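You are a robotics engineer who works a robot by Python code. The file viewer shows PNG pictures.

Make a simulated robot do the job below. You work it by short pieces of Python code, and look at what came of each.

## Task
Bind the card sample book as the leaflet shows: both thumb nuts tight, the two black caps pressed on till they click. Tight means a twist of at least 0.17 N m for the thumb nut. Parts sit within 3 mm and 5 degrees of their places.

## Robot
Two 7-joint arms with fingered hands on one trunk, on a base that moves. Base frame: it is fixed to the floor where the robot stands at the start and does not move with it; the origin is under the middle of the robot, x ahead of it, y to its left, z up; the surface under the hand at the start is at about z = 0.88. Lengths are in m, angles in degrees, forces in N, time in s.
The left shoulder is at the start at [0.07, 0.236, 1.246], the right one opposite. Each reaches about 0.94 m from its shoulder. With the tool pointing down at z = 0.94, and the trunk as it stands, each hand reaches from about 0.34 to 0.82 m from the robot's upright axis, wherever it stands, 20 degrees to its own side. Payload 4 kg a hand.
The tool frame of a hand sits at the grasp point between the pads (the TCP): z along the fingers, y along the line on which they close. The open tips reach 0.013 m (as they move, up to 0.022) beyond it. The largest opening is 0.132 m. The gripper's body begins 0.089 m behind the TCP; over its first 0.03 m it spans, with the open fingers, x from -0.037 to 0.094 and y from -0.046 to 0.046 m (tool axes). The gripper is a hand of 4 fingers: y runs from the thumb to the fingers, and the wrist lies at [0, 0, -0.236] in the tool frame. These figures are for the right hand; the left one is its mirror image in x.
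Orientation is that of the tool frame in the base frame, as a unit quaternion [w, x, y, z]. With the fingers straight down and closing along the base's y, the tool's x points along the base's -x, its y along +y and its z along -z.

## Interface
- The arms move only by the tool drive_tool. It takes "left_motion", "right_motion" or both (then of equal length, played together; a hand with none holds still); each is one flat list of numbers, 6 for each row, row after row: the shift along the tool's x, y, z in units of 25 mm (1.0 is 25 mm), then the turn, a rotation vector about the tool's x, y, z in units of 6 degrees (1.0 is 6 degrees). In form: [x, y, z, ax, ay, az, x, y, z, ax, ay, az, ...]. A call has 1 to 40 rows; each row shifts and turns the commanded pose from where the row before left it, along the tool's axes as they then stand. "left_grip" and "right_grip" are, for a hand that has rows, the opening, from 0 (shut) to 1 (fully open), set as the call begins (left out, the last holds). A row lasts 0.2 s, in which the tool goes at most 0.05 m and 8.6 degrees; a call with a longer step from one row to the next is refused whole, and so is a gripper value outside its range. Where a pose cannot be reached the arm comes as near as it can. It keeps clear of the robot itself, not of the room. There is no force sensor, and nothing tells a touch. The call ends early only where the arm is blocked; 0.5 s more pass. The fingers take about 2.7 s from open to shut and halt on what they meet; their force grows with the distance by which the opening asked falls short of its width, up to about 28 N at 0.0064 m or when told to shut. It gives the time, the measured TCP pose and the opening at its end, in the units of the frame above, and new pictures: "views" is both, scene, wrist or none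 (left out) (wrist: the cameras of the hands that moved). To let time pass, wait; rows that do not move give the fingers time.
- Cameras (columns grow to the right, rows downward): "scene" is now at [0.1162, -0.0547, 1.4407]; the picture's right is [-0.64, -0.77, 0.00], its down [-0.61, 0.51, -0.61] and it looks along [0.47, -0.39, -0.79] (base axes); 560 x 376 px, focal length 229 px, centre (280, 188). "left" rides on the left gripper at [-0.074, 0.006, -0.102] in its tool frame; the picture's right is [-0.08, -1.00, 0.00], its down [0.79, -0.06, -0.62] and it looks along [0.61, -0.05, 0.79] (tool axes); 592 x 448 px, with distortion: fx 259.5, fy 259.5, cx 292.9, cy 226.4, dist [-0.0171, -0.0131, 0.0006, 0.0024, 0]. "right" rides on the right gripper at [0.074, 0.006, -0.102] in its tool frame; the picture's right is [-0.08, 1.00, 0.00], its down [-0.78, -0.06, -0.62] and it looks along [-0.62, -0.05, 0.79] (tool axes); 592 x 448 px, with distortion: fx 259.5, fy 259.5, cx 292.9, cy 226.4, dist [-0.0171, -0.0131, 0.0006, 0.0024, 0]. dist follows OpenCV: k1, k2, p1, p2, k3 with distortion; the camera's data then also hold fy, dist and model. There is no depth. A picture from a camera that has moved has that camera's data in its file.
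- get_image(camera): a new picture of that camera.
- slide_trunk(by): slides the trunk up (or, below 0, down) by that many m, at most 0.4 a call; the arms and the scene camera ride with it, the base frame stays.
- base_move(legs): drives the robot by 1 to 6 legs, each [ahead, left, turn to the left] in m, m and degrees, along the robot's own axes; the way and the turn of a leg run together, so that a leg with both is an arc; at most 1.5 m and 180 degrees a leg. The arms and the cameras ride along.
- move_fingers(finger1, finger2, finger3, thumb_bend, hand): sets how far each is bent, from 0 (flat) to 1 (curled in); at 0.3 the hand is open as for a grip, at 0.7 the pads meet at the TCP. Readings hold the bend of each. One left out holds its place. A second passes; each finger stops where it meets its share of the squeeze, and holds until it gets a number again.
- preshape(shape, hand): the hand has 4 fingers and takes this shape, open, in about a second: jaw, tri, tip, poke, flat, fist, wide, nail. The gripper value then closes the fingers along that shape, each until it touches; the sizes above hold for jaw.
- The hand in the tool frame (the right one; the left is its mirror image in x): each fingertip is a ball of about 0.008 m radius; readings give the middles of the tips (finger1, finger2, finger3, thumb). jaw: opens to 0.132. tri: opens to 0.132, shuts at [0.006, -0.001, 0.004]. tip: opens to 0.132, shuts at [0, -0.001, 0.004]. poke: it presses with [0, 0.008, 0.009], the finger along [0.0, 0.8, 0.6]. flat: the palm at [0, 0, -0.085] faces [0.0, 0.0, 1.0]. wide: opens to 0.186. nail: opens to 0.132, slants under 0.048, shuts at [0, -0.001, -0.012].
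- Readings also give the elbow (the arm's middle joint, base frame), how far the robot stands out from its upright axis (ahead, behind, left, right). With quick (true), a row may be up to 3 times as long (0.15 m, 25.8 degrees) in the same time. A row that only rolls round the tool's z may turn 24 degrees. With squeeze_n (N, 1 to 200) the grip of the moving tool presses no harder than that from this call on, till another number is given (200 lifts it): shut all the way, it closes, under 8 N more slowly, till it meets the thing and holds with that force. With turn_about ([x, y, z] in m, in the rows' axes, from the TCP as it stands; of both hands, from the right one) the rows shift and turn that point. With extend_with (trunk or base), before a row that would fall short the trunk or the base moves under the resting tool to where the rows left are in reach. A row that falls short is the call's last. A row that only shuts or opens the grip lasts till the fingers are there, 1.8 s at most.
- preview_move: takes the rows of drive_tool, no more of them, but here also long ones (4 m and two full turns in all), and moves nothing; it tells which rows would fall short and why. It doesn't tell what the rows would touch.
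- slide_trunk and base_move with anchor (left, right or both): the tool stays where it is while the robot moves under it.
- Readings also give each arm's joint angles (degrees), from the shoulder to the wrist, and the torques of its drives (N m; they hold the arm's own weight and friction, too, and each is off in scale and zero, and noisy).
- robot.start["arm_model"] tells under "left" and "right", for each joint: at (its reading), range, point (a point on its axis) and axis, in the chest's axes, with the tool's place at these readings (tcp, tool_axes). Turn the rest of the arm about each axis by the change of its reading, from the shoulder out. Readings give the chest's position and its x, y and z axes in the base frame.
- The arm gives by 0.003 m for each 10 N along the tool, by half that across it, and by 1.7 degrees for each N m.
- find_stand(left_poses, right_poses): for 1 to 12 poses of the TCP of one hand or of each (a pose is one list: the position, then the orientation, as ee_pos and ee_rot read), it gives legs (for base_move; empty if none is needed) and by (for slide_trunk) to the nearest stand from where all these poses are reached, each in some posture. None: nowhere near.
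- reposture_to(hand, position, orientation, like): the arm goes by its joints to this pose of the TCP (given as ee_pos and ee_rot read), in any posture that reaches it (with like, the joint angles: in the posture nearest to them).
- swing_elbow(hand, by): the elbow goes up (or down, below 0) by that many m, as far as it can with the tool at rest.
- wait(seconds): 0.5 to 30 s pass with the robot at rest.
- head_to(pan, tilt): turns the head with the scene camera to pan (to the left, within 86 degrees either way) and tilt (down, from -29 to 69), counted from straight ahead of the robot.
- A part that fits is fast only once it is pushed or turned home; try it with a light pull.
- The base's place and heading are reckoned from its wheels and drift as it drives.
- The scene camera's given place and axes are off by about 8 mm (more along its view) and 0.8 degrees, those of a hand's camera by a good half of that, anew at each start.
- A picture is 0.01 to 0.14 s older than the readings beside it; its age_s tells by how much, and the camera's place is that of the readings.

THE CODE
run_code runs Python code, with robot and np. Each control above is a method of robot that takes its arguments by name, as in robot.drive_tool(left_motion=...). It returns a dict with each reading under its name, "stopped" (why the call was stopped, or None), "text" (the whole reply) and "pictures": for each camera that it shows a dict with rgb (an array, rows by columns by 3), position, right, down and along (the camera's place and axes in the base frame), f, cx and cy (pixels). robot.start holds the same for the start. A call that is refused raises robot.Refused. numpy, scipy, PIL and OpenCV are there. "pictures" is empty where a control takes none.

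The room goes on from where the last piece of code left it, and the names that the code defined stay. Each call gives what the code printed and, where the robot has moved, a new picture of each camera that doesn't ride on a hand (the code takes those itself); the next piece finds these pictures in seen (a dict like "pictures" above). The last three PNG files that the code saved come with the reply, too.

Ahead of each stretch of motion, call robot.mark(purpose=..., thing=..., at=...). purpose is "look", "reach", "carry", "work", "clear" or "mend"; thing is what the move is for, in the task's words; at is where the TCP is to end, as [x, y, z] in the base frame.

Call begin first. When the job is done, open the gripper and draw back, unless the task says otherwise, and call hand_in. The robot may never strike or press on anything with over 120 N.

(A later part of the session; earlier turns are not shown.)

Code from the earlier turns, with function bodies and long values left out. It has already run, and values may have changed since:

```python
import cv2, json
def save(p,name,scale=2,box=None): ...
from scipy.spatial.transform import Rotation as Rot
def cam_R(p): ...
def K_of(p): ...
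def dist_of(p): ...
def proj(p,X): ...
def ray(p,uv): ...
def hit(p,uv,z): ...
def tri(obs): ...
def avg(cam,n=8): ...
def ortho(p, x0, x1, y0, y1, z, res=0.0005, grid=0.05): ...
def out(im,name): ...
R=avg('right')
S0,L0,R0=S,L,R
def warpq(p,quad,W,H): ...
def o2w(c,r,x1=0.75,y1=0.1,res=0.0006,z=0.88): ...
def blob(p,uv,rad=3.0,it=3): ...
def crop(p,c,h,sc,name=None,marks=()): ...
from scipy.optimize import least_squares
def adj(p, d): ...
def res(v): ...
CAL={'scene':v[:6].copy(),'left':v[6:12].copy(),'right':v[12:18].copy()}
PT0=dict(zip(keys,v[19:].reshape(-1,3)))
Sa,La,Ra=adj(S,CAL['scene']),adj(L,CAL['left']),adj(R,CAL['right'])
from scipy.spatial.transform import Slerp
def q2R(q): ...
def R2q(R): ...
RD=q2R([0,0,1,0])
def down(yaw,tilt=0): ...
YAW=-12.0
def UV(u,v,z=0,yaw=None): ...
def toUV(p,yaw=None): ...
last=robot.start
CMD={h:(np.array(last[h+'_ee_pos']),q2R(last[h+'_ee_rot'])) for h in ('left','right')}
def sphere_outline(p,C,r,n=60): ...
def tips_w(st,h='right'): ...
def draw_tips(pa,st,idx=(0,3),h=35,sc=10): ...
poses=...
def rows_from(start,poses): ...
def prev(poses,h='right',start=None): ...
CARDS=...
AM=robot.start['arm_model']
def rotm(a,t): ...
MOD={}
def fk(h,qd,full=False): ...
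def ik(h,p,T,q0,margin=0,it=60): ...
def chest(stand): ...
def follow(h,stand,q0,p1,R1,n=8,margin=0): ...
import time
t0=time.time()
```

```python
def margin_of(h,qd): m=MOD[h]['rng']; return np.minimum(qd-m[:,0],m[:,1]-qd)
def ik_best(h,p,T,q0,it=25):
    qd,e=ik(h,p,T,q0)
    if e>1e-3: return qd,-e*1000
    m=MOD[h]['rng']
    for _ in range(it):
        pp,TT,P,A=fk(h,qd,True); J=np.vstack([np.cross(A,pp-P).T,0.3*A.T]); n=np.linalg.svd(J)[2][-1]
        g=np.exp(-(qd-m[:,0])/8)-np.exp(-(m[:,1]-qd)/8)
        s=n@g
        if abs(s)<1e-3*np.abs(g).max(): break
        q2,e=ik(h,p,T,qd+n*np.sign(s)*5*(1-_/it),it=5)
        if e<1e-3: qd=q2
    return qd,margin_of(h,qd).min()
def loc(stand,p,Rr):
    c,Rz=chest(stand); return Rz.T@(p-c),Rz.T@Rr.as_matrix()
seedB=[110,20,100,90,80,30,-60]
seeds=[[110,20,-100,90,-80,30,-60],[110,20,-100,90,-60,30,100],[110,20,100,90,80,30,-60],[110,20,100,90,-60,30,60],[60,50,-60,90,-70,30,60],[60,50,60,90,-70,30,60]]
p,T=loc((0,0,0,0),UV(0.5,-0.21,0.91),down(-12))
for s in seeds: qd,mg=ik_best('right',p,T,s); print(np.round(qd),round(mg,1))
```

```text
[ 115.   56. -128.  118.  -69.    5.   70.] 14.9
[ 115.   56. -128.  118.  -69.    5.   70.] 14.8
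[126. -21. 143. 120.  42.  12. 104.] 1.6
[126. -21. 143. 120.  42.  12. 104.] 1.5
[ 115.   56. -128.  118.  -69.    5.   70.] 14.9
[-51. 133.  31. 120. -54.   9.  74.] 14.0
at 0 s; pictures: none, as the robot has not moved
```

```python
qB=np.array([115,56,-128,118,-69,5,70.])
t0=time.time()
for stand in [(0,0,0,0),(0,0,0,0.05),(0,0,0,0.1),(0,0,0,0.15)]:
    print(stand)
    for k,(u,v) in list(CARDS.items())+[('posts',(0.545,-0.21))]:
        o=[]
        for z in (0.907,0.98):
            p,T=loc(stand,UV(u-0.04,v,z),down(-12)); qd,mg=ik_best('right',p,T,qB,12); o.append((qd,mg))
        print('  ',k,np.round(o[0][0]),round(o[0][1],1),round(o[1][1],1))
print(time.time()-t0)
```

```text
(0, 0, 0, 0)
   BARK [ 118.   77. -130.   90.  -78.    6.   23.] 6.1 0.0
   NIGHT [ 141.   88. -147.  121.  -84.   -2.   44.] -1.8 -38.8
   CHERRY [ 112.   19. -122.  119.  -59.    7.  109.] 24.7 22.0
   PLUM [ 107.    5. -123.   83.  -61.   21.   90.] 23.1 23.1
   MANGO [ 112.   76. -130.   56.  -78.   15.   -8.] 6.3 0.0
   OCEAN [ 58. 106. -73. 107. -75.   4.  15.] 9.0 -118.5
   LEMON [ 113.   32. -123.  134.  -62.    1.  108.] 10.1 7.1
   LAGOON [ 110.   31. -125.  103.  -63.   12.   82.] 20.9 19.7
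   ROSE [ 118.   79. -130.   76.  -79.    8.    8.] 5.1 -7.0
   GRASS [ 60. 112. -79.  96. -72.   9.  -1.] 11.8 -132.4
   SAND [ 112.    3. -117.  118.  -57.    8.  125.] 25.6 23.1
   STONE [ 109.   18. -123.   95.  -61.   16.   88.] 22.8 22.1
   IVORY [ 117.   71. -130.   99.  -75.    6.   38.] 9.1 2.7
   SNOW [ 59. 115. -76. 130. -71.   0.  29.] 13.0 -147.5
   posts [ 114.   56. -127.  117.  -69.    5.   69.] 15.0 12.1
(0, 0, 0, 0.05)
   BARK [ 105.   77. -123.   88.  -72.    4.   23.] 12.5 3.5
   NIGHT [  99.   88. -115.  119.  -76.   -7.   42.] 7.7 -14.1
   CHERRY [ 104.   18. -122.  116.  -60.    1.  106.] 24.3 23.5
   PLUM [ 100.    5. -122.   80.  -61.   15.   88.] 23.0 23.3
   MANGO [  99.   75. -124.   54.  -71.   16.   -7.] 13.1 3.4
   OCEAN [  86.  104. -101.  104.  -75.   -3.   12.] 8.7 10.8
   LEMON [ 104.   32. -123.  130.  -62.   -7.  105.] 14.0 8.8
   LAGOON [ 103.   31. -123.  100.  -62.    6.   80.] 22.1 20.6
   ROSE [ 104.   79. -123.   74.  -72.    8.    8.] 12.0 2.1
   GRASS [ 76. 109. -96.  93. -71.   3.  -3.] 13.4 12.7
   SAND [ 104.    2. -119.  115.  -59.    2.  122.] 24.8 24.7
   STONE [ 102.   18. -122.   92.  -61.   10.   85.] 23.2 22.8
   IVORY [ 105.   71. -124.   97.  -70.    3.   37.] 14.1 6.9
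   SNOW [ 79. 111. -99. 126. -72.  -8.  26.] 11.9 12.2
   posts [ 105.   56. -125.  114.  -66.   -1.   67.] 17.8 13.9
(0, 0, 0, 0.1)
   BARK [  93.   75. -118.   85.  -65.    3.   22.] 18.9 9.5
   NIGHT [  91.   85. -116.  115.  -67.  -10.   40.] 17.1 3.5
   CHERRY [  96.   18. -122.  111.  -60.   -5.  102.] 24.2 24.7
   PLUM [  93.    4. -121.   75.  -61.   11.   85.] 23.3 23.2
   MANGO [  88.   73. -120.   51.  -63.   19.   -5.] 20.7 10.0
   OCEAN [  95.  102. -118.  100.  -68.   -5.   10.] 16.0 8.7
   LEMON [  95.   32. -123.  125.  -62.  -13.  100.] 19.1 12.0
   LAGOON [  95.   30. -121.   96.  -61.    2.   77.] 23.1 21.7
   ROSE [  91.   77. -117.   71.  -65.    9.    9.] 19.2 8.8
   GRASS [  95.  107. -117.   89.  -68.   -1.   -6.] 15.7 12.1
   SAND [  95.    2. -120.  110.  -60.   -5.  117.] 24.0 25.2
   STONE [  94.   17. -121.   87.  -60.    6.   82.] 23.9 23.1
   IVORY [  94.   70. -119.   93.  -65.    0.   35.] 19.4 11.8
   SNOW [  92.  110. -118.  122.  -68.  -14.   22.] 15.9 11.9
   posts [  95.   55. -121.  109.  -63.   -6.   64.] 20.6 16.6
(0, 0, 0, 0.15)
   BARK [  83.   72. -116.   80.  -58.    3.   22.] 26.0 16.0
   NIGHT [  83.   81. -118.  110.  -58.  -12.   38.] 26.3 12.7
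   CHERRY [  87.   18. -121.  105.  -60.  -10.   97.] 24.3 24.3
   PLUM [  85.    3. -119.   68.  -61.    7.   80.] 23.4 23.2
   MANGO [  79.   68. -121.   46.  -55.   24.   -1.] 25.8 16.9
   OCEAN [  89.   97. -124.   96.  -56.   -3.   11.] 23.4 10.6
   LEMON [  85.   32. -121.  119.  -61.  -19.   95.] 22.9 16.6
   LAGOON [  87.   29. -119.   90.  -59.   -2.   73.] 24.7 22.5
   ROSE [  83.   73. -118.   67.  -56.   11.   10.] 27.5 15.9
   GRASS [  92.  102. -126.   85.  -56.    2.   -4.] 20.8 13.9
   SAND [  87.    2. -121.  104.  -61.  -10.  112.] 23.4 24.6
   STONE [  87.   17. -119.   81.  -59.    2.   78.] 24.5 23.6
   IVORY [  83.   67. -114.   88.  -59.   -2.   33.] 24.5 16.9
   SNOW [  87.  104. -125.  117.  -55.  -15.   20.] 22.4 13.7
   posts [  85.   54. -117.  104.  -60.  -10.   60.] 23.9 19.2
2.142055034637451
at 0 s; pictures: none, as the robot has not moved
```

```python
stand=(0,0,0,0.14); c,Rz=chest(stand)
print('bark holes',[np.round(toUV(hit(Ra,blob(R,proj(R,o2w(*g)),3.2),0.894)),4) for g in [(1086,447),(1143,457)]])
print('night holes',[np.round(toUV(hit(Ra,blob(R,proj(R,o2w(*g)),3.2),0.894)),4) for g in [(900,590),(958,602)]])
for z in (1.0,1.03):
    p,T=loc(stand,UV(0.50,-0.455,z),down(-12)); qd,mg=ik_best('right',p,T,[83,72,-116,80,-58,3,22],25); print(np.round(qd),mg)
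    for s in np.linspace(0,1,9):
        pp,TT,P,A=fk('right',MOD['right']['at']*(1-s)+qd*s,True); print(np.round(toUV(pp+c),3),np.round(TT[:,2],2),'elbow',np.round(P[3]+c,2))
print(prev([(np.array([0.40,0.33,1.2069]),down(0))],'left'))
```

```text
bark holes [array([ 0.5856, -0.4442,  0.894 ]), array([ 0.5862, -0.4782,  0.894 ])]
night holes [array([ 0.4817, -0.3553,  0.894 ]), array([ 0.4817, -0.3898,  0.894 ])]
[ 105.   85. -120.   98.  -75.   -1.   24.] 8.657922805107901
[ 0.463 -0.446  1.299] [ 0. -0. -1.] elbow [ 0.07 -0.51  1.6 ]
[ 0.446 -0.493  1.263] [ 0.05  0.04 -1.  ] elbow [ 0.03 -0.53  1.57]
[ 0.433 -0.518  1.214] [ 0.08  0.09 -0.99] elbow [ 0.01 -0.55  1.52]
[ 0.427 -0.523  1.159] [ 0.09  0.14 -0.99] elbow [ 0.01 -0.56  1.48]
[ 0.431 -0.511  1.106] [ 0.08  0.17 -0.98] elbow [ 0.01 -0.57  1.44]
[ 0.442 -0.491  1.061] [ 0.06  0.19 -0.98] elbow [ 0.03 -0.58  1.41]
[ 0.458 -0.469  1.028] [ 0.03  0.17 -0.99] elbow [ 0.06 -0.58  1.39]
[ 0.477 -0.455  1.007] [ 0.01  0.1  -0.99] elbow [ 0.09 -0.58  1.38]
[ 0.5   -0.455  1.   ] [ 0. -0. -1.] elbow [ 0.12 -0.58  1.39]
[ 114.   86. -124.   99.  -81.    0.   25.] 3.485038155627578
[ 0.463 -0.446  1.299] [ 0. -0. -1.] elbow [ 0.07 -0.51  1.6 ]
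[ 0.443 -0.494  1.266] [ 0.05  0.04 -1.  ] elbow [ 0.03 -0.53  1.56]
[ 0.427 -0.519  1.218] [ 0.08  0.09 -0.99] elbow [ 0.01 -0.55  1.52]
[ 0.421 -0.522  1.165] [ 0.09  0.15 -0.98] elbow [-0.   -0.56  1.48]
[ 0.425 -0.508  1.115] [ 0.08  0.19 -0.98] elbow [ 0.01 -0.57  1.44]
[ 0.438 -0.486  1.074] [ 0.06  0.2  -0.98] elbow [ 0.03 -0.58  1.4 ]
[ 0.455 -0.465  1.045] [ 0.03  0.18 -0.98] elbow [ 0.06 -0.58  1.39]
[ 0.477 -0.452  1.03 ] [ 0.01  0.11 -0.99] elbow [ 0.09 -0.58  1.38]
[ 0.5   -0.455  1.03 ] [ 0. -0. -1.] elbow [ 0.12 -0.58  1.39]
left hand would fall short: row 1 (row 1: joint 1, 5 at its end (1 is at the shoulder); short by 0.005 m and 0.0 degrees; another posture of the arm reaches the last pose; with extend_with the robot looks for a place from which the rows are in reach)
left fingertips at the last pose, as now bent (base frame): [[0.421, 0.405, 1.201], [0.398, 0.405, 1.201], [0.375, 0.405, 1.201], [0.398, 0.255, 1.203]]
at 0 s; pictures: scene
```

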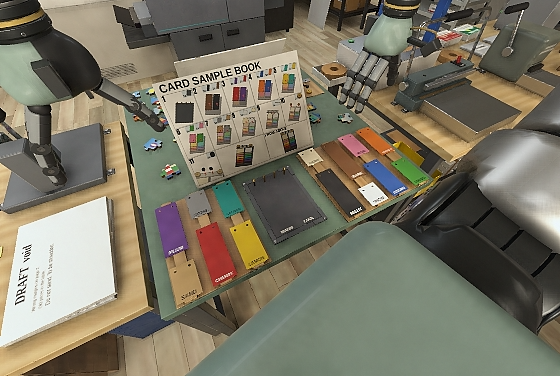

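```python
LOG=[]
def upd(r):
    global last
    last=r
    if r.get('stopped'): print('STOPPED:',r['stopped'])
    return r
def meas(h='right',r=None):
    r=r or last; return np.array(r[h+'_ee_pos']),q2R(r[h+'_ee_rot'])
def resync(h): CMD[h]=meas(h)
def show(h='right'):
    p,Rr=meas(h); e=np.degrees((Rr*CMD[h][1].inv()).as_rotvec())
    print('t',last['time'],h,'uvz',np.round(toUV(p),4),'err mm',np.round(toUV(p-CMD[h][0])*1000,1),'deg',np.round(toUV(e),2),'w',last[h+'_gripper_width'],'j',last[h+'_joint angles'])
def snap(tag,n=4):
    p=avg('right',n); d=dict(tag=tag,p=p,st={k:v for k,v in last.items() if k!='pictures'}); LOG.append(d); return d
def pa(d): return adj(d['p'],CAL['right'])
robot.mark(purpose='reach',thing='BARK card',at=[float(x) for x in UV(0.53,-0.461,0.906)])
upd(robot.slide_trunk(by=0.14)); print(last['text'])
upd(robot.reposture_to(hand='right',position=[float(x) for x in UV(0.50,-0.461,1.0)],orientation=R2q(down(-12)),like=[100,84,-120,98,-72,0,24])); print(last['text'])
CMD['right']=(UV(0.50,-0.461,1.0),down(-12)); resync('left'); show()
d=snap('h1'); save(d['p'],'a.png',2.4)
```

```text
time: 2.2
left_ee_pos: [0.4864, -0.0229, 1.3468]
left_ee_rot: [-0.001, 0.001, 1.0, 0.001]
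left_gripper_width: 0.1319
left_shape: jaw
left_bend: [0.3, 0.3, 0.3, 0.3]
left_fingertips: [[-0.0226, 0.0746, 0.0054], [0.0007, 0.0743, 0.0046], [0.0233, 0.0737, 0.0054], [-0.0003, -0.0761, 0.0035]]
left_joint angles: [137.0, 3.2, -106.7, 83.6, -83.6, 48.0, -104.1]
left_joint torques: [18.39, 2.75, 5.23, -4.27, -0.23, -0.02, 0.02]
left_elbow: [0.3144, 0.2264, 1.6341]
right_ee_pos: [0.3669, -0.5364, 1.2941]
right_ee_rot: [0.0, 0.0, 1.0, 0.001]
right_gripper_width: 0.1321
right_shape: jaw
right_bend: [0.3, 0.3, 0.3, 0.3]
right_fingertips: [[0.0232, 0.074, 0.0041], [0.0003, 0.0742, 0.0043], [-0.023, 0.075, 0.0049], [0.0002, -0.0755, 0.0038]]
right_joint angles: [8.0, 128.0, -4.2, 105.6, -83.9, 37.5, 13.5]
right_joint torques: [8.6, 14.26, 7.79, -3.32, -0.11, 0.2, 0.07]
right_elbow: [0.0701, -0.5104, 1.5971]
trunk travel left (down, up): [-0.865, 0.075]
robot x, y, heading: [-0.0013, 0.002, 0.1]
stands out: [0.586, 0.288, 0.3, 0.624]
chest position: [0.005, -0.0025, 1.3853]
chest axes: [[1.0, 0.0, -0.0029], [0.0, 1.0, 0.0021], [0.0029, -0.0021, 1.0]]
head pan, tilt: [-39.8, 52.4]
time: 6.9
left_ee_pos: [0.4848, -0.0215, 1.3449]
left_ee_rot: [-0.001, 0.001, 1.0, 0.001]
left_gripper_width: 0.1319
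left_shape: jaw
left_bend: [0.3, 0.3, 0.3, 0.3]
left_fingertips: [[-0.0226, 0.0746, 0.0054], [0.0007, 0.0743, 0.0046], [0.0233, 0.0737, 0.0054], [-0.0003, -0.0761, 0.0035]]
left_joint angles: [136.7, 3.5, -106.5, 84.1, -83.4, 47.5, -103.6]
left_joint torques: [17.8, 3.22, 5.21, -4.0, -0.13, -0.07, 0.06]
left_elbow: [0.3141, 0.2279, 1.6373]
right_ee_pos: [0.3932, -0.5541, 1.0005]
right_ee_rot: [0.0, 0.105, 0.994, -0.001]
right_gripper_width: 0.1321
right_shape: jaw
right_bend: [0.3, 0.3, 0.3, 0.3]
right_fingertips: [[0.0232, 0.074, 0.0041], [0.0003, 0.0742, 0.0043], [-0.023, 0.075, 0.0049], [0.0002, -0.0755, 0.0038]]
right_joint angles: [78.8, 87.4, -91.3, 99.0, -77.6, -2.7, 23.4]
right_joint torques: [10.6, 2.46, 9.18, 1.96, -0.1, 0.09, 0.12]
right_elbow: [0.1159, -0.5824, 1.3777]
trunk travel left (down, up): [-0.865, 0.075]
robot x, y, heading: [-0.0013, 0.002, 0.1]
stands out: [0.586, 0.288, 0.3, 0.644]
chest position: [0.0036, -0.0026, 1.3894]
chest axes: [[1.0, 0.0, -0.0028], [0.0, 1.0, 0.0022], [0.0028, -0.0022, 1.0]]
head pan, tilt: [-39.8, 52.4]
t 6.9 right uvz [ 0.4998 -0.4602  1.0005] err mm [-0.2  0.8  0.5] deg [-0.11 -0.01 -0.06] w 0.1321 j [78.8, 87.4, -91.3, 99.0, -77.6, -2.7, 23.4]
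at 7 s; pictures: scene, a.png
```

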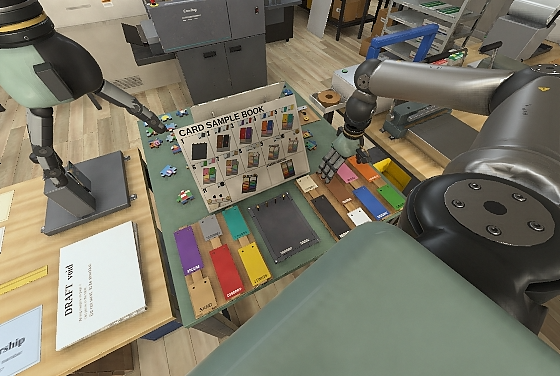

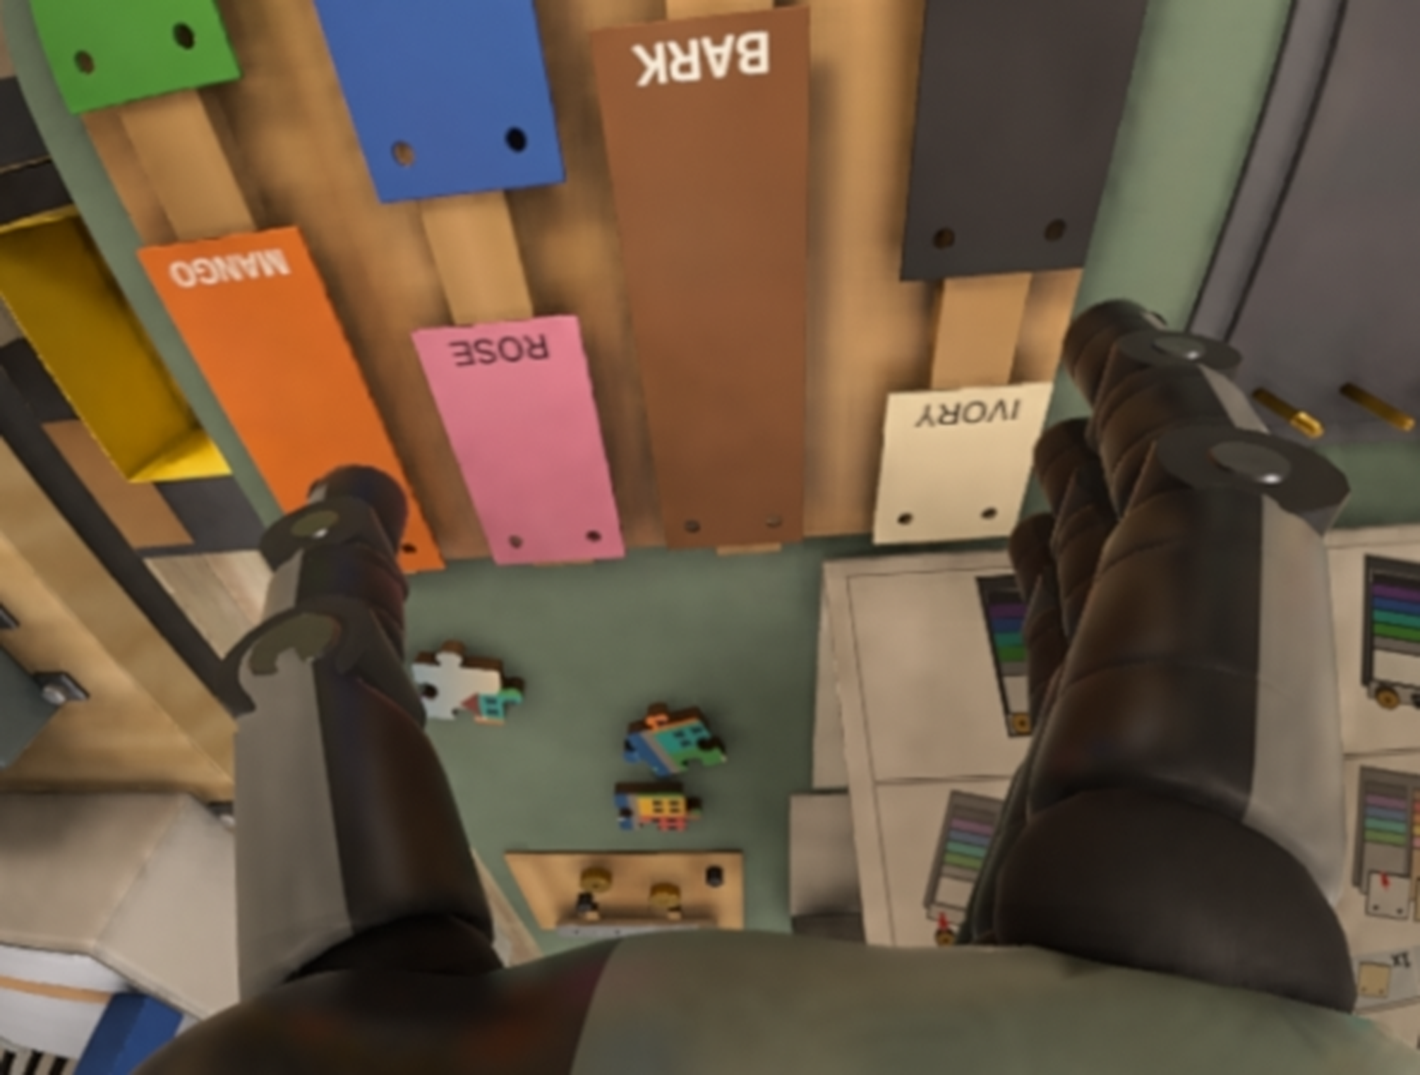

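```python
from scipy.ndimage import map_coordinates
def samp(im,uv):
    return np.stack([map_coordinates(im[...,c],[uv[...,1],uv[...,0]],order=3,mode='nearest',prefilter=False) for c in range(3)],-1)
def fimg(p):
    if 'fl' not in p: p['fl']=p['rgb'].astype(np.float32)
    return p['fl']
def edge_search(p,uv,nrm,rng=3.0,minc=8):
    # uv (n,2), nrm (n,2): subpixel edge along the normal
    im=fimg(p); s=np.arange(-rng-1.5,rng+1.51,0.25)
    tg=np.stack([-nrm[:,1],nrm[:,0]],-1)
    pr=np.mean([samp(im,uv[:,None]+s[None,:,None]*nrm[:,None]+o*tg[:,None]) for o in (-0.5,0.5)],0)
    g=np.linalg.norm(pr[:,2:]-pr[:,:-2],axis=-1)/0.5; ss=s[1:-1]
    res=[];ok=[]
    for i in range(len(uv)):
        m=np.abs(ss)<=rng; j=np.argmax(g[i]*m); w=np.clip(g[i]-0.5*g[i,j],0,None)*(np.abs(ss-ss[j])<=1.5)
        o=(w*ss).sum()/(w.sum()+1e-9); res.append(uv[i]+o*nrm[i])
        ok.append(g[i,j]>minc and abs(ss[j])<rng-0.2 and 3<uv[i,0]<im.shape[1]-4 and 3<uv[i,1]<im.shape[0]-4)
    return np.array(res),np.array(ok)
def curve_edges(p,X,Xt,rng=3.0,minc=8):
    uv=proj(p,X); t=proj(p,X+Xt*1e-4)-uv; t/=np.linalg.norm(t,axis=1)[:,None]+1e-12; n=np.stack([t[:,1],-t[:,0]],-1)
    e,ok=edge_search(p,uv,n,rng,minc); return e,n,ok
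HS=0.0342; CW=0.058; CE=0.012; HR=0.003
LEN={'BARK':0.178,'NIGHT':0.178,'CHERRY':0.160,'PLUM':0.160,'MANGO':0.142,'OCEAN':0.142,'LEMON':0.124,'LAGOON':0.124,'ROSE':0.106,'GRASS':0.106,'SAND':0.088,'STONE':0.088,'IVORY':0.070,'SNOW':0.070}
def card_model(Lc,W=None,hs=None,e=None,hr=None,n=24):
    W=W or CW;hs=hs or HS;e=e or CE;hr=hr or HR
    s=np.linspace(0.04,0.96,n); P=[];T=[];K=[]
    for sg in (1,-1):
        P.append(np.c_[e-s*Lc,np.full(n,sg*W/2),np.zeros(n)]);T.append(np.tile([1,0,0],(n,1)));K+=[0 if sg>0 else 1]*n
    s2=np.linspace(-0.45,0.45,12)
    for i,x in enumerate((e,e-Lc)):
        P.append(np.c_[np.full(12,x),s2*W,np.zeros(12)]);T.append(np.tile([0,1,0],(12,1)));K+=[2+i]*12
    a=np.linspace(0,2*np.pi,12,endpoint=False)
    for i,sg in enumerate((1,-1)):
        P.append(np.c_[hr*np.cos(a),sg*hs/2+hr*np.sin(a),np.zeros(12)]);T.append(np.c_[-np.sin(a),np.cos(a),np.zeros(12)]);K+=[4+i]*12
    return np.vstack(P),np.vstack(T).astype(float),np.array(K)
def finger_mask(d,X):
    # True where the world points X are not hidden by the hand (capsule model in the picture)
    p=pa(d); st=d['st']; P0,R0=meas('right',st); uv=proj(p,X); ok=np.ones(len(X),bool)
    for i,t in enumerate(np.array(st['right_fingertips'])):
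        sg=1 if i<3 else -1
        for f in np.linspace(0,1,14):
            yk=sg*(abs(t[1])*(1-f)+0.035*f+0.018*np.sin(np.pi*f)); c=P0+R0.apply([t[0],yk,t[2]*(1-f)-0.085*f])
            v=c-p['position'];D=np.linalg.norm(v); w=X-p['position']; cs=(w@v)/np.linalg.norm(w,axis=1)/D
            ok&=np.arccos(np.clip(cs,-1,1))>np.arcsin(min(1,(0.0095+0.004*f)/D))
    return ok&(uv[:,1]<382)
def cardR(x): return Rot.from_euler('zyx',x[3:6],degrees=True)
d0=dict(tag='start',p=R0,st=robot.start); LOG.insert(0,d0)
CARDS['BARK']=(0.586,-0.4612);CARDS['NIGHT']=(0.4817,-0.3725)
def overlay(d,items,sc=2.5,box=None):
    p=pa(d); im=cv2.resize(p['rgb'],None,fx=sc,fy=sc,interpolation=cv2.INTER_CUBIC)
    for it in items:
        uv=it[0] if it[0].shape[-1]==2 else proj(p,it[0])
        for a in uv.reshape(-1,2):
            if abs(a[0])<2000: cv2.circle(im,(int(round((a[0]+.5)*sc-.5)),int(round((a[1]+.5)*sc-.5))),1,it[1],-1)
    if box: im=im[int(box[1]*sc):int(box[3]*sc),int(box[0]*sc):int(box[2]*sc)]
    return im
its=[]
for k in ['BARK','NIGHT','ROSE','IVORY','OCEAN','MANGO','GRASS']:
    P,T,K=card_model(LEN[k]); X=UV(*CARDS[k],0.894)+Rot.from_euler('z',-12,degrees=True).apply(P); its.append((X[finger_mask(LOG[1],X)],(0,255,255)))
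out(overlay(LOG[1],its),'a.png')
```

```text
at 7 s; pictures: a.png
```

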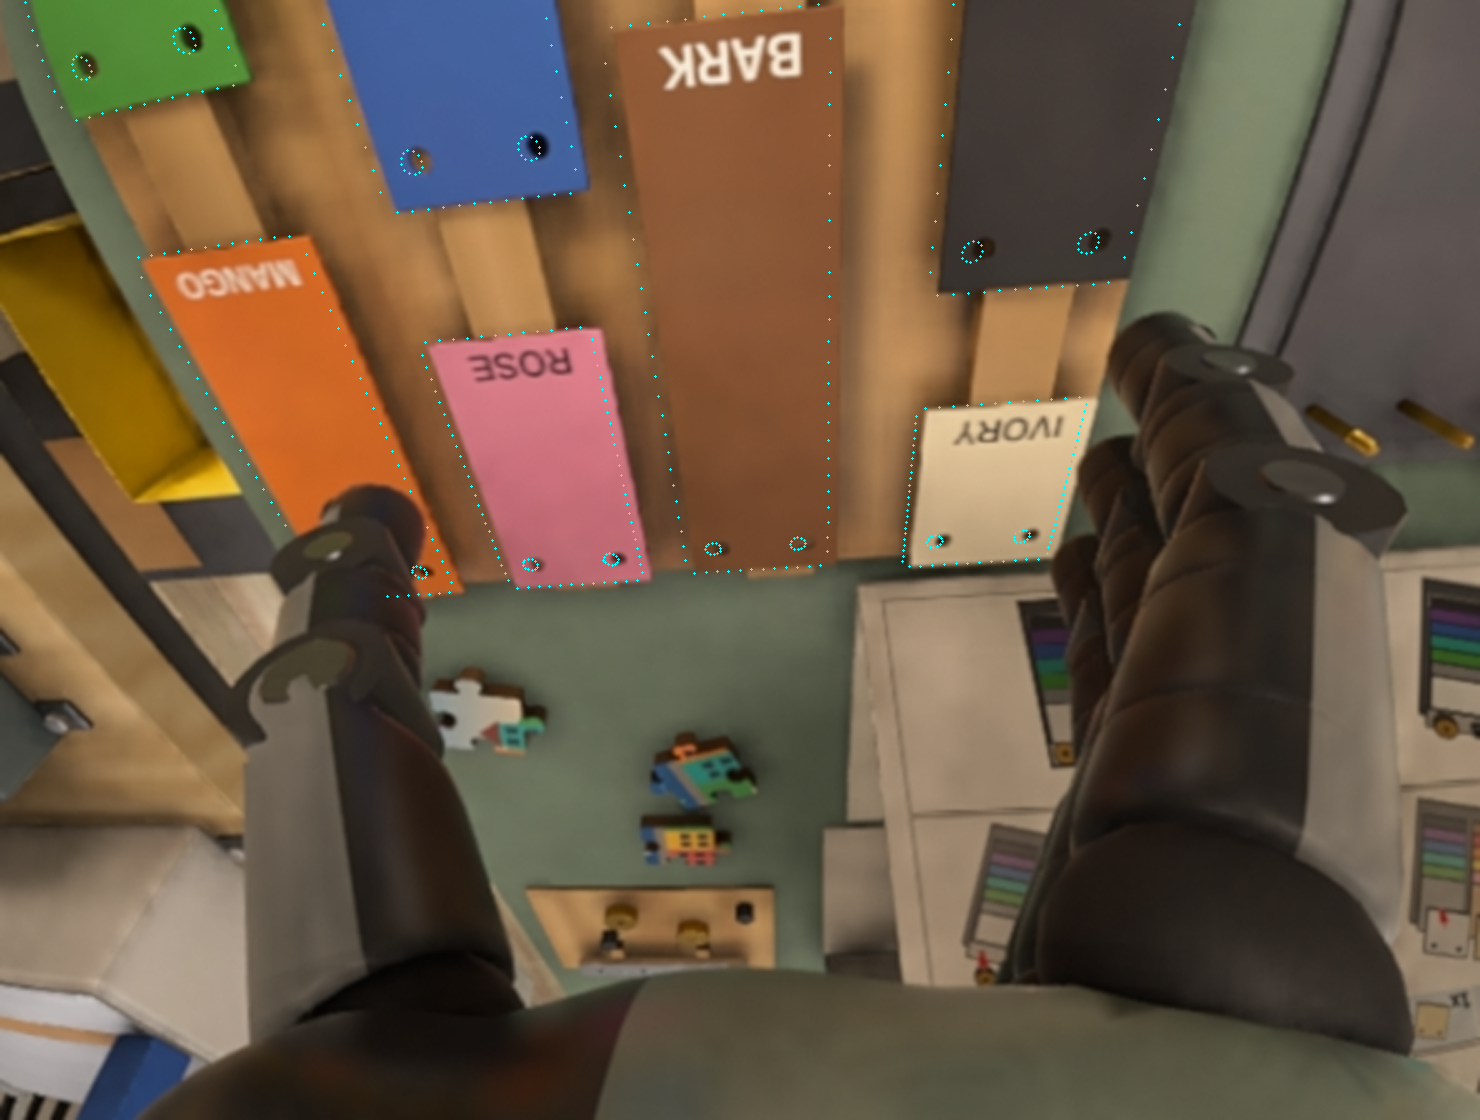

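```python
ZC=0.894
CP={k:np.array([u,v,0.0]) for k,(u,v) in CARDS.items()}  # u,v,yaw offset
def cardX(k,P,cp=None,z=None):
    cp=CP[k] if cp is None else cp
    return UV(cp[0],cp[1],ZC if z is None else z)+Rot.from_euler('z',YAW+cp[2],degrees=True).apply(P)
def tip_edges(d,cal,which=((0,150,290),(3,250,380))):
    p=adj(d['p'],cal); T=tips_w(d['st']); o=[]
    for i,a0,a1 in which:
        ol=sphere_outline(p,T[i],0.008,72); c=ol.mean(0); n=ol-c; ang=np.degrees(np.arctan2(n[:,1],n[:,0]))%360
        m=((ang>=a0)&(ang<=a1))|((ang+360>=a0)&(ang+360<=a1)); n=n[m]/np.linalg.norm(n[m],axis=1)[:,None]
        e,ok=edge_search(d['p'],ol[m],n,3.0,5); o.append((i,e[ok]))
    return o
def rays(p,uv):
    n=cv2.undistortPointsIter(np.asarray(uv,float).reshape(-1,1,2),K_of(p),dist_of(p),None,None,(3,50,1e-9))[:,0]
    d=np.c_[n,np.ones(len(n))]@cam_R(p); return d/np.linalg.norm(d,axis=1)[:,None]
def joint_fit(views,rngs=(6,3,2),verbose=True):
    global ZC,CW,HS,CE,HR
    names=sorted({k for d,ks in views for k in ks}); nv=len(views)
    dv=np.array([d.get('dv',np.zeros(6)) for d,_ in views]); TR=[0.0085]
    for rg in rngs:
        E=[];TE=[]
        for vi,(d,ks) in enumerate(views):
            p=adj(adj(d['p'],CAL['right']),dv[vi])
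            for k in ks:
                P,T,K=card_model(LEN[k]); X=cardX(k,P); Xt=Rot.from_euler('z',YAW,degrees=True).apply(T)
                m=finger_mask(d,X)&(proj(p,X)[:,0]>-1000)
                if rg>3: m&=K<4
                idx=np.where(m)[0]
                if len(idx)==0: continue
                e,n,ok=curve_edges(p,X[idx],Xt[idx],rg)
                E.append((vi,k,idx[ok],e[ok],n[ok]))
            if d.get('tips',True): TE+=[(vi,i,e) for i,e in tip_edges(d,CAL['right']) if len(e)]
        x0=np.r_[CAL['right'],ZC,CW,HS,CE,HR,TR[0],dv.ravel(),np.concatenate([np.r_[CP[k],LEN[k]] for k in names])]
        def f(x):
            cal=x[:6]; z,W,hs,e,hr,tr=x[6:12]; D=x[12:12+6*nv].reshape(-1,6); C=dict(zip(names,x[12+6*nv:].reshape(-1,4)))
            c0=[adj(d['p'],cal) for d,_ in views]; cams=[adj(c,D[i]) for i,c in enumerate(c0)]; r=[]
            M={k:cardX(k,card_model(C[k][3],W,hs,e,hr)[0],C[k],z) for k in names}
            for vi,k,idx,ee,n in E: r.append(((proj(cams[vi],M[k][idx])-ee)*n).sum(1)/0.35)
            for vi,i,ee in TE:
                v=tips_w(views[vi][0]['st'])[i]-c0[vi]['position']; dist=np.linalg.norm(np.cross(rays(c0[vi],ee),v),axis=1); r.append((dist-tr)/0.0012)
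            r+=[cal[:3]/0.003,np.degrees(cal[3:])/0.4,(D[:,:3]/0.0006).ravel(),(np.degrees(D[:,3:])/0.1).ravel(),[(tr-0.0083)/0.0005],np.array([(C[k][3]-LEN[k])/0.003 for k in names]),np.concatenate([(C[k][:3]-CP[k])/[0.01,0.01,3] for k in names])]
            return np.concatenate(r)
        s=least_squares(f,x0,loss='soft_l1',x_scale='jac',max_nfev=25); x=s.x
        CAL['right']=x[:6].copy(); ZC,CW,HS,CE,HR,TR[0]=x[6:12]; dv=x[12:12+6*nv].reshape(-1,6)
        for k,c in zip(names,x[12+6*nv:].reshape(-1,4)): CP[k]=c[:3].copy(); LEN[k]=c[3]
    for (d,_),a in zip(views,dv): d['dv']=a
    if verbose:
        print('med res',np.median(np.abs(s.fun))*0.35,'cal',np.round(CAL['right'][:3]*1e3,2),np.round(np.degrees(CAL['right'][3:]),2))
        print('z,W,hs,e,hr,tr',np.round(x[6:12],5)); print(np.round(dv[:,:3]*1e3,2),np.round(np.degrees(dv[:,3:]),2))
        for k in names: print(k,np.round(CP[k],4),round(LEN[k],4))
V=[(LOG[0],['BARK','NIGHT','ROSE','IVORY','OCEAN','MANGO','GRASS']),(LOG[1],['BARK','NIGHT','ROSE','IVORY','OCEAN','MANGO','GRASS'])]
joint_fit(V)
def card_over(d,ks,sc=2.5):
    p=adj(pa(d),d.get('dv',np.zeros(6))); its=[]
    for k in ks:
        X=cardX(k,card_model(LEN[k])[0]); its.append((proj(p,X[finger_mask(d,X)]),(0,255,255)))
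    for t in tips_w(d['st'])[[0,3]]: its.append((sphere_outline(pa(d),t,0.008,30),(255,255,0)))
    return overlay(d,its,sc)
out(card_over(*V[1]),'a.png')
```

```text
med res 0.09789749683448423 cal [-1.    4.79 -0.69] [ 0.16 -0.39 -0.27]
z,W,hs,e,hr,tr [ 8.94700000e-01  5.85700000e-02 -1.31725823e+04  1.09200000e-02
 -2.46368284e+06  8.35000000e-03]
[[ 0.71  0.61  0.24]
 [-1.31 -0.42 -0.16]] [[ 0.07  0.05  0.01]
 [-0.05 -0.09 -0.03]]
BARK [ 0.5853 -0.4586  0.5003] 0.1766
GRASS [ 0.4087 -0.6184  0.3414] 0.106
IVORY [ 0.5886 -0.3708  0.2901] 0.069
MANGO [ 0.5898 -0.6182  0.4653] 0.1415
NIGHT [ 0.4806 -0.3716  0.3852] 0.178
OCEAN [ 0.4443 -0.5317  0.4413] 0.142
ROSE [ 0.5886 -0.5358  0.3833] 0.1052
at 7 s; pictures: a.png
```

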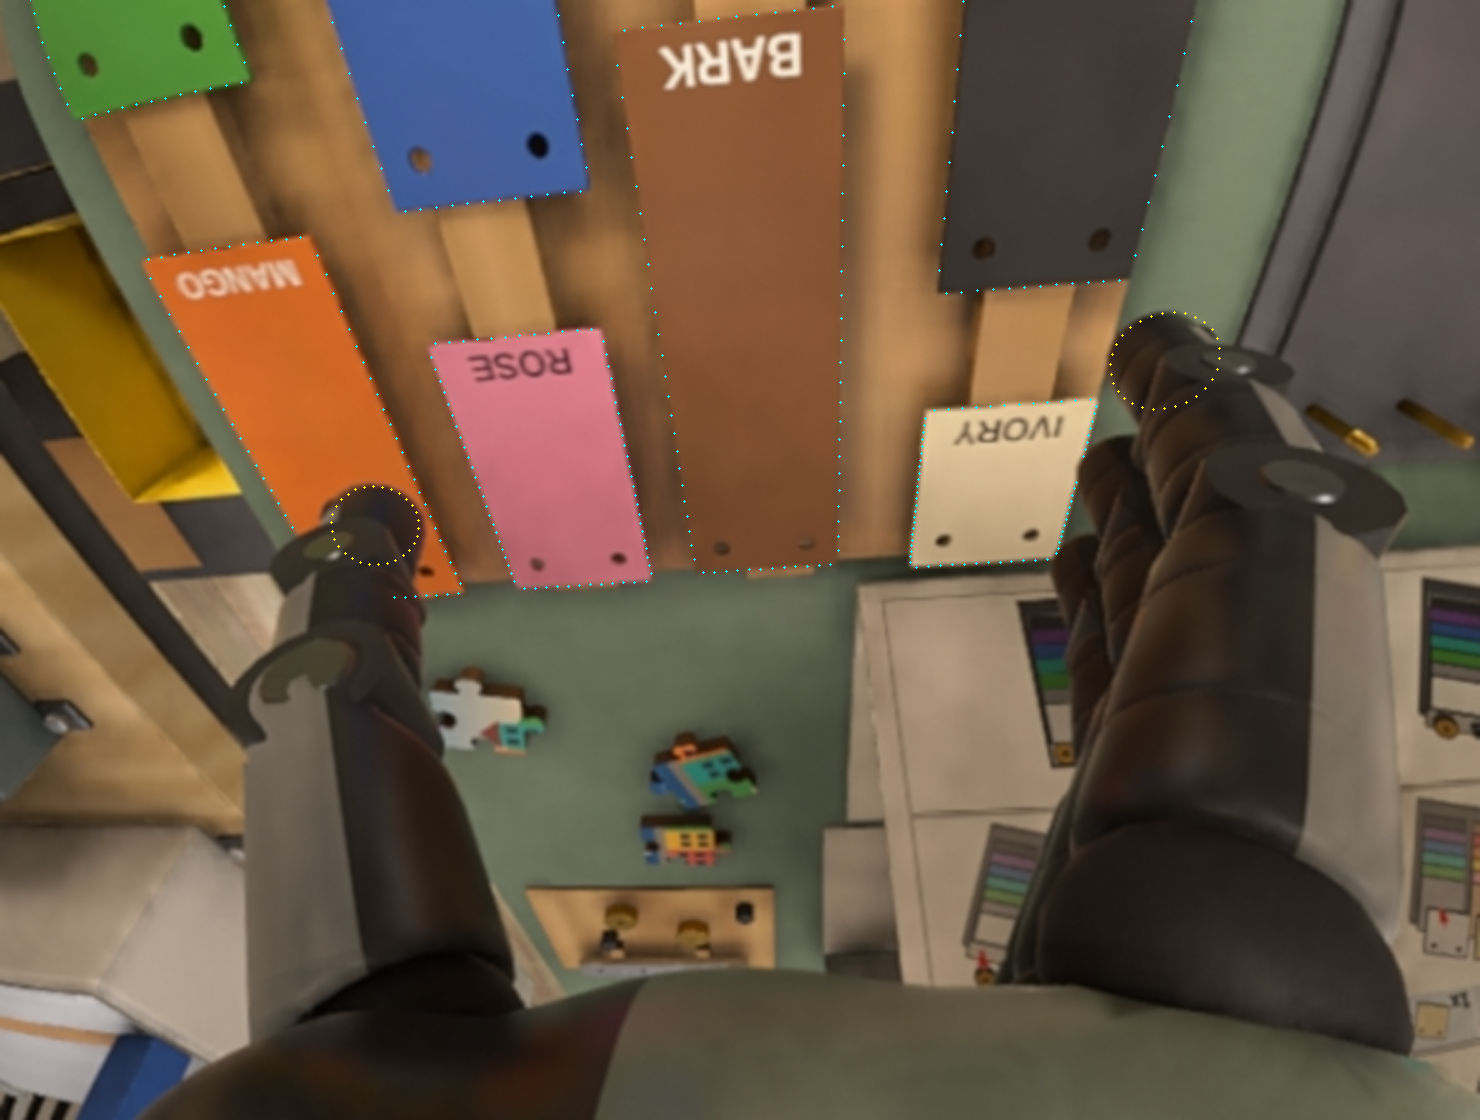

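```python
import inspect
HS=0.0342;HR=0.003;CE=0.012
for k in ['BARK','NIGHT','ROSE','IVORY','OCEAN','MANGO','GRASS']: CP[k][0]-=0.001
joint_fit(V,rngs=(3,2))
def smooth_path(p0,R0,way,vmax=0.042,acc=0.014,vend=None,rad=0.04,wmax=7.5):
    # way: list of (pos, Rot); rounded corners, eased speed
    pts=[np.array(p0)]+[np.array(w[0]) for w in way]; Rs=[R0]+[w[1] for w in way]
    dense=[pts[0]]; par=[0.0]
    for i in range(1,len(pts)):
        if i<len(pts)-1:
            a,b,c=pts[i-1],pts[i],pts[i+1]; la,lb=np.linalg.norm(b-a)+1e-9,np.linalg.norm(c-b)+1e-9
            ra=min(rad,la*(0.75 if i==1 else 0.5)); rb=min(rad,lb*(0.75 if i==len(pts)-2 else 0.5))
            A=b+(a-b)*ra/la; C=b+(c-b)*rb/lb
            for t in np.linspace(0,1,13): dense.append((1-t)**2*A+2*t*(1-t)*b+t*t*C); par.append((1-t)**2*(i-ra/la)+2*t*(1-t)*i+t*t*(i+rb/lb))
        else: dense.append(pts[i]); par.append(float(i))
    dense=np.array(dense); par=np.maximum.accumulate(np.array(par)); sl=Slerp(np.arange(len(Rs)),Rot.concatenate(Rs)); RR=sl(np.clip(par,0,len(Rs)-1))
    ds=np.maximum(np.linalg.norm(np.diff(dense,axis=0),axis=1),np.degrees((RR[:-1].inv()*RR[1:]).magnitude())*vmax/wmax)+1e-9
    s=np.r_[0,np.cumsum(ds)]; Ltot=s[-1]; vend=vend or acc
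    for n in range(1,200):
        v=np.minimum(np.minimum(vmax,acc*np.arange(1,n+1)),vend+acc*np.arange(n-1,-1,-1))
        if v.sum()>=Ltot: break
    si=np.cumsum(v)*Ltot/v.sum()
    return [(np.array([np.interp(x,s,dense[:,j]) for j in range(3)]),sl(min(np.interp(x,s,par),len(Rs)-1))) for x in si]
def drive(right=None,left=None,grip=None,**kw):
    a={}; n=max(len(right or []),len(left or []))
    for h,ps in (('right',right),('left',left)):
        if ps: ps=list(ps)+[ps[-1]]*(n-len(ps)); a[h+'_motion']=rows_from(CMD[h],ps)
    if grip is not None: a['right_grip']=float(grip)
    r=upd(robot.drive_tool(**a,**kw))
    for h,ps in (('right',right),('left',left)):
        if ps:
            CMD[h]=(np.array(ps[-1][0]),ps[-1][1])
            if r.get('stopped'): resync(h)
    if r.get('stopped') or 'short' in r['text']: print(r['text'])
    return r
def go(way,grip=None,left=None,hold=0,squeeze=None,**kw):
    ps=smooth_path(*CMD['right'],way,**kw); ps+=[ps[-1]]*hold
    ls=smooth_path(*CMD['left'],left) if left else None
    k2={} if squeeze is None else dict(squeeze_n=squeeze)
    r=drive(ps,ls,grip,**k2); show(); return r
def grip_pose(k,z,back):
    Rk=down(YAW+CP[k][2]); return cardX(k,np.array([-back,0.001,0]),z=z),Rk
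lw=[(np.array([0.42,0.30,1.27]),down(0))]
print(prev(lw,'left'))
P,Rk=grip_pose('BARK',0.932,0.055)
go([(P,Rk)],grip=0.068/0.132,left=lw); print(last['text'])
d=snap('bark_pre'); out(card_over(d,['BARK','NIGHT','ROSE','IVORY','OCEAN']),'a.png')
```

```text
med res 0.11389476792757369 cal [-1.07  4.95 -0.67] [ 0.23 -0.37 -0.27]
z,W,hs,e,hr,tr [0.89489 0.05852 0.03417 0.01222 0.00284 0.00835]
[[ 0.65  0.91  0.27]
 [-1.27 -0.58 -0.19]] [[ 0.1   0.06  0.  ]
 [-0.07 -0.11 -0.03]]
BARK [ 0.5837 -0.4589  0.4176] 0.1765
GRASS [ 0.4072 -0.6184  0.3843] 0.106
IVORY [ 0.5865 -0.3709  0.2862] 0.0686
MANGO [ 0.5876 -0.618   0.4849] 0.1408
NIGHT [ 0.4791 -0.3716  0.4297] 0.1784
OCEAN [ 0.4428 -0.5317  0.4453] 0.1421
ROSE [ 0.5866 -0.5357  0.3995] 0.1048
every row is in reach
left fingertips at the last pose, as now bent (base frame): [[0.441, 0.375, 1.267], [0.418, 0.375, 1.266], [0.395, 0.375, 1.266], [0.418, 0.225, 1.268]]
t 10.1 right uvz [ 0.529  -0.4585  0.9319] err mm [ 0.3 -0.3 -0.1] deg [0.08 0.35 0.1 ] w 0.068 j [72.9, 79.2, -95.6, 87.8, -67.6, -2.3, 19.8]
time: 10.1
left_ee_pos: [0.4207, 0.3, 1.2702]
left_ee_rot: [-0.001, 0.001, 1.0, 0.001]
left_gripper_width: 0.1319
left_shape: jaw
left_bend: [0.3, 0.3, 0.3, 0.3]
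left_fingertips: [[-0.0226, 0.0746, 0.0054], [0.0007, 0.0743, 0.0046], [0.0233, 0.0737, 0.0054], [-0.0003, -0.0761, 0.0035]]
left_joint angles: [155.0, 50.3, -135.1, 123.0, -79.1, 36.1, -119.7]
left_joint torques: [12.73, -9.62, 5.93, -3.11, -0.17, -0.04, 0.03]
left_elbow: [0.1927, 0.4905, 1.5997]
right_ee_pos: [0.4221, -0.5585, 0.9319]
right_ee_rot: [-0.003, 0.1, 0.995, 0.001]
right_gripper_width: 0.068
right_shape: jaw
right_bend: [0.5, 0.5, 0.5, 0.49]
right_fingertips: [[0.023, 0.041, 0.0051], [0.0003, 0.0408, 0.0054], [-0.0228, 0.0407, 0.0049], [-0.0001, -0.0438, 0.0041]]
right_joint angles: [72.9, 79.2, -95.6, 87.8, -67.6, -2.3, 19.8]
right_joint torques: [12.55, 4.39, 8.54, 1.54, -0.04, 0.11, 0.1]
right_elbow: [0.1596, -0.5707, 1.3577]
left joints allow a turn about the tool's z of: [50.0, -290.0]
right joints allow a turn about the tool's z of: [150.0, -190.0]
trunk travel left (down, up): [-0.868, 0.072]
robot x, y, heading: [-0.0013, 0.002, 0.1]
stands out: [0.521, 0.288, 0.569, 0.634]
chest position: [0.0025, 0.0003, 1.3877]
chest axes: [[1.0, 0.0001, -0.0025], [0.0, 1.0, 0.0007], [0.0025, -0.0007, 1.0]]
head pan, tilt: [-39.8, 52.4]
at 10 s; pictures: scene, a.png
```

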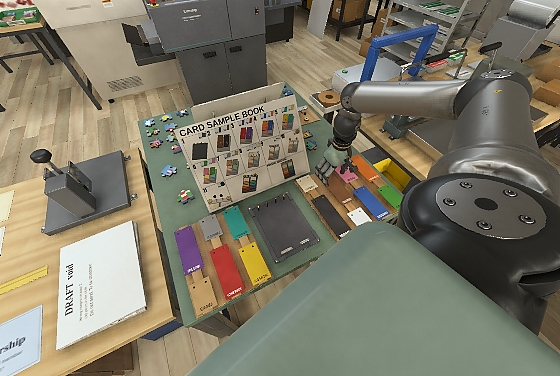

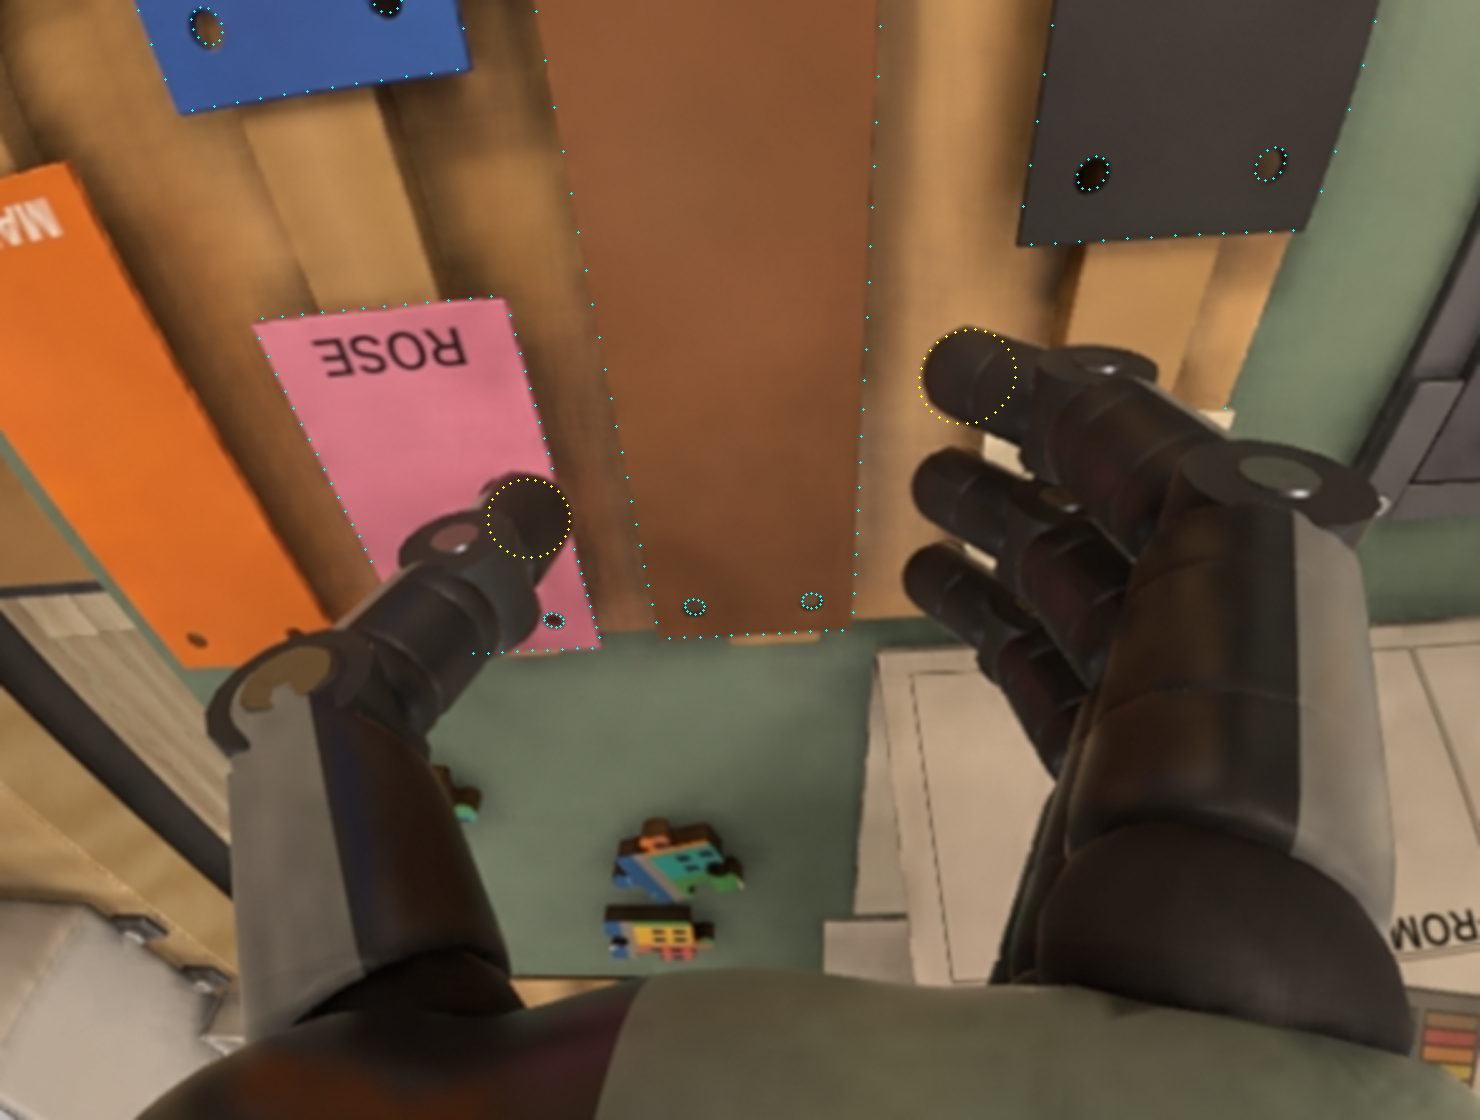

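```python
V.append((LOG[2],['BARK','NIGHT','ROSE','OCEAN','MANGO']))
joint_fit(V,rngs=(3,2))
def pv(d): return adj(pa(d),d.get('dv',np.zeros(6)))
def uvortho(d,u0,u1,v0,v1,z,res=0.00025,grid=0.01,gain=1.0):
    p=pv(d); us=np.arange(u1,u0,-res); vs=np.arange(v1,v0,-res); U,Vv=np.meshgrid(us,vs,indexing='ij'); a=np.radians(YAW)
    X=np.stack([U*np.cos(a)-Vv*np.sin(a),U*np.sin(a)+Vv*np.cos(a),np.full_like(U,z)],-1); uv=proj(p,X).astype(np.float32)
    im=cv2.remap(p['rgb'],uv[...,0],uv[...,1],cv2.INTER_CUBIC); im=np.clip(im*float(gain),0,255).astype(np.uint8)
    for gu in np.arange(np.ceil(u0/grid)*grid,u1,grid):
        r=int(round((u1-gu)/res)); cv2.putText(im,'%.0f'%(gu*1000),(2,r+4),0,0.38,(255,255,0),1)
        for gv in np.arange(np.ceil(v0/grid)*grid,v1,grid): cv2.drawMarker(im,(int(round((v1-gv)/res)),r),(0,255,255),0,3,1)
    for gv in np.arange(np.ceil(v0/grid)*grid,v1,grid): cv2.putText(im,'%.0f'%(gv*1000),(int(round((v1-gv)/res))-16,10),0,0.35,(255,255,0),1)
    return im
out(np.hstack([uvortho(d,0.44,0.62,-0.41,-0.27,0.882) for d in LOG[:3]]),'a.png')
out(np.hstack([uvortho(d,0.44,0.62,-0.58,-0.44,0.882) for d in LOG[:3]]),'b.png')
```

```text
med res 0.1339985914096042 cal [-1.46  5.34 -0.84] [ 0.27 -0.3  -0.25]
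z,W,hs,e,hr,tr [0.89488 0.05859 0.03417 0.01215 0.0029  0.00816]
[[ 0.26  1.17  0.25]
 [-1.38 -0.38 -0.01]
 [ 0.21 -0.17 -0.18]] [[ 0.08  0.06 -0.  ]
 [-0.07 -0.13 -0.04]
 [ 0.01 -0.02  0.01]]
BARK [ 0.5842 -0.4592  0.4154] 0.1767
GRASS [ 0.4076 -0.6189  0.3893] 0.106
IVORY [ 0.5871 -0.371   0.2947] 0.0687
MANGO [ 0.5881 -0.6184  0.4983] 0.1409
NIGHT [ 0.4795 -0.3717  0.4701] 0.1792
OCEAN [ 0.4431 -0.5322  0.4474] 0.1418
ROSE [ 0.5871 -0.536   0.4598] 0.1047
at 10 s; pictures: a.png, b.png
```

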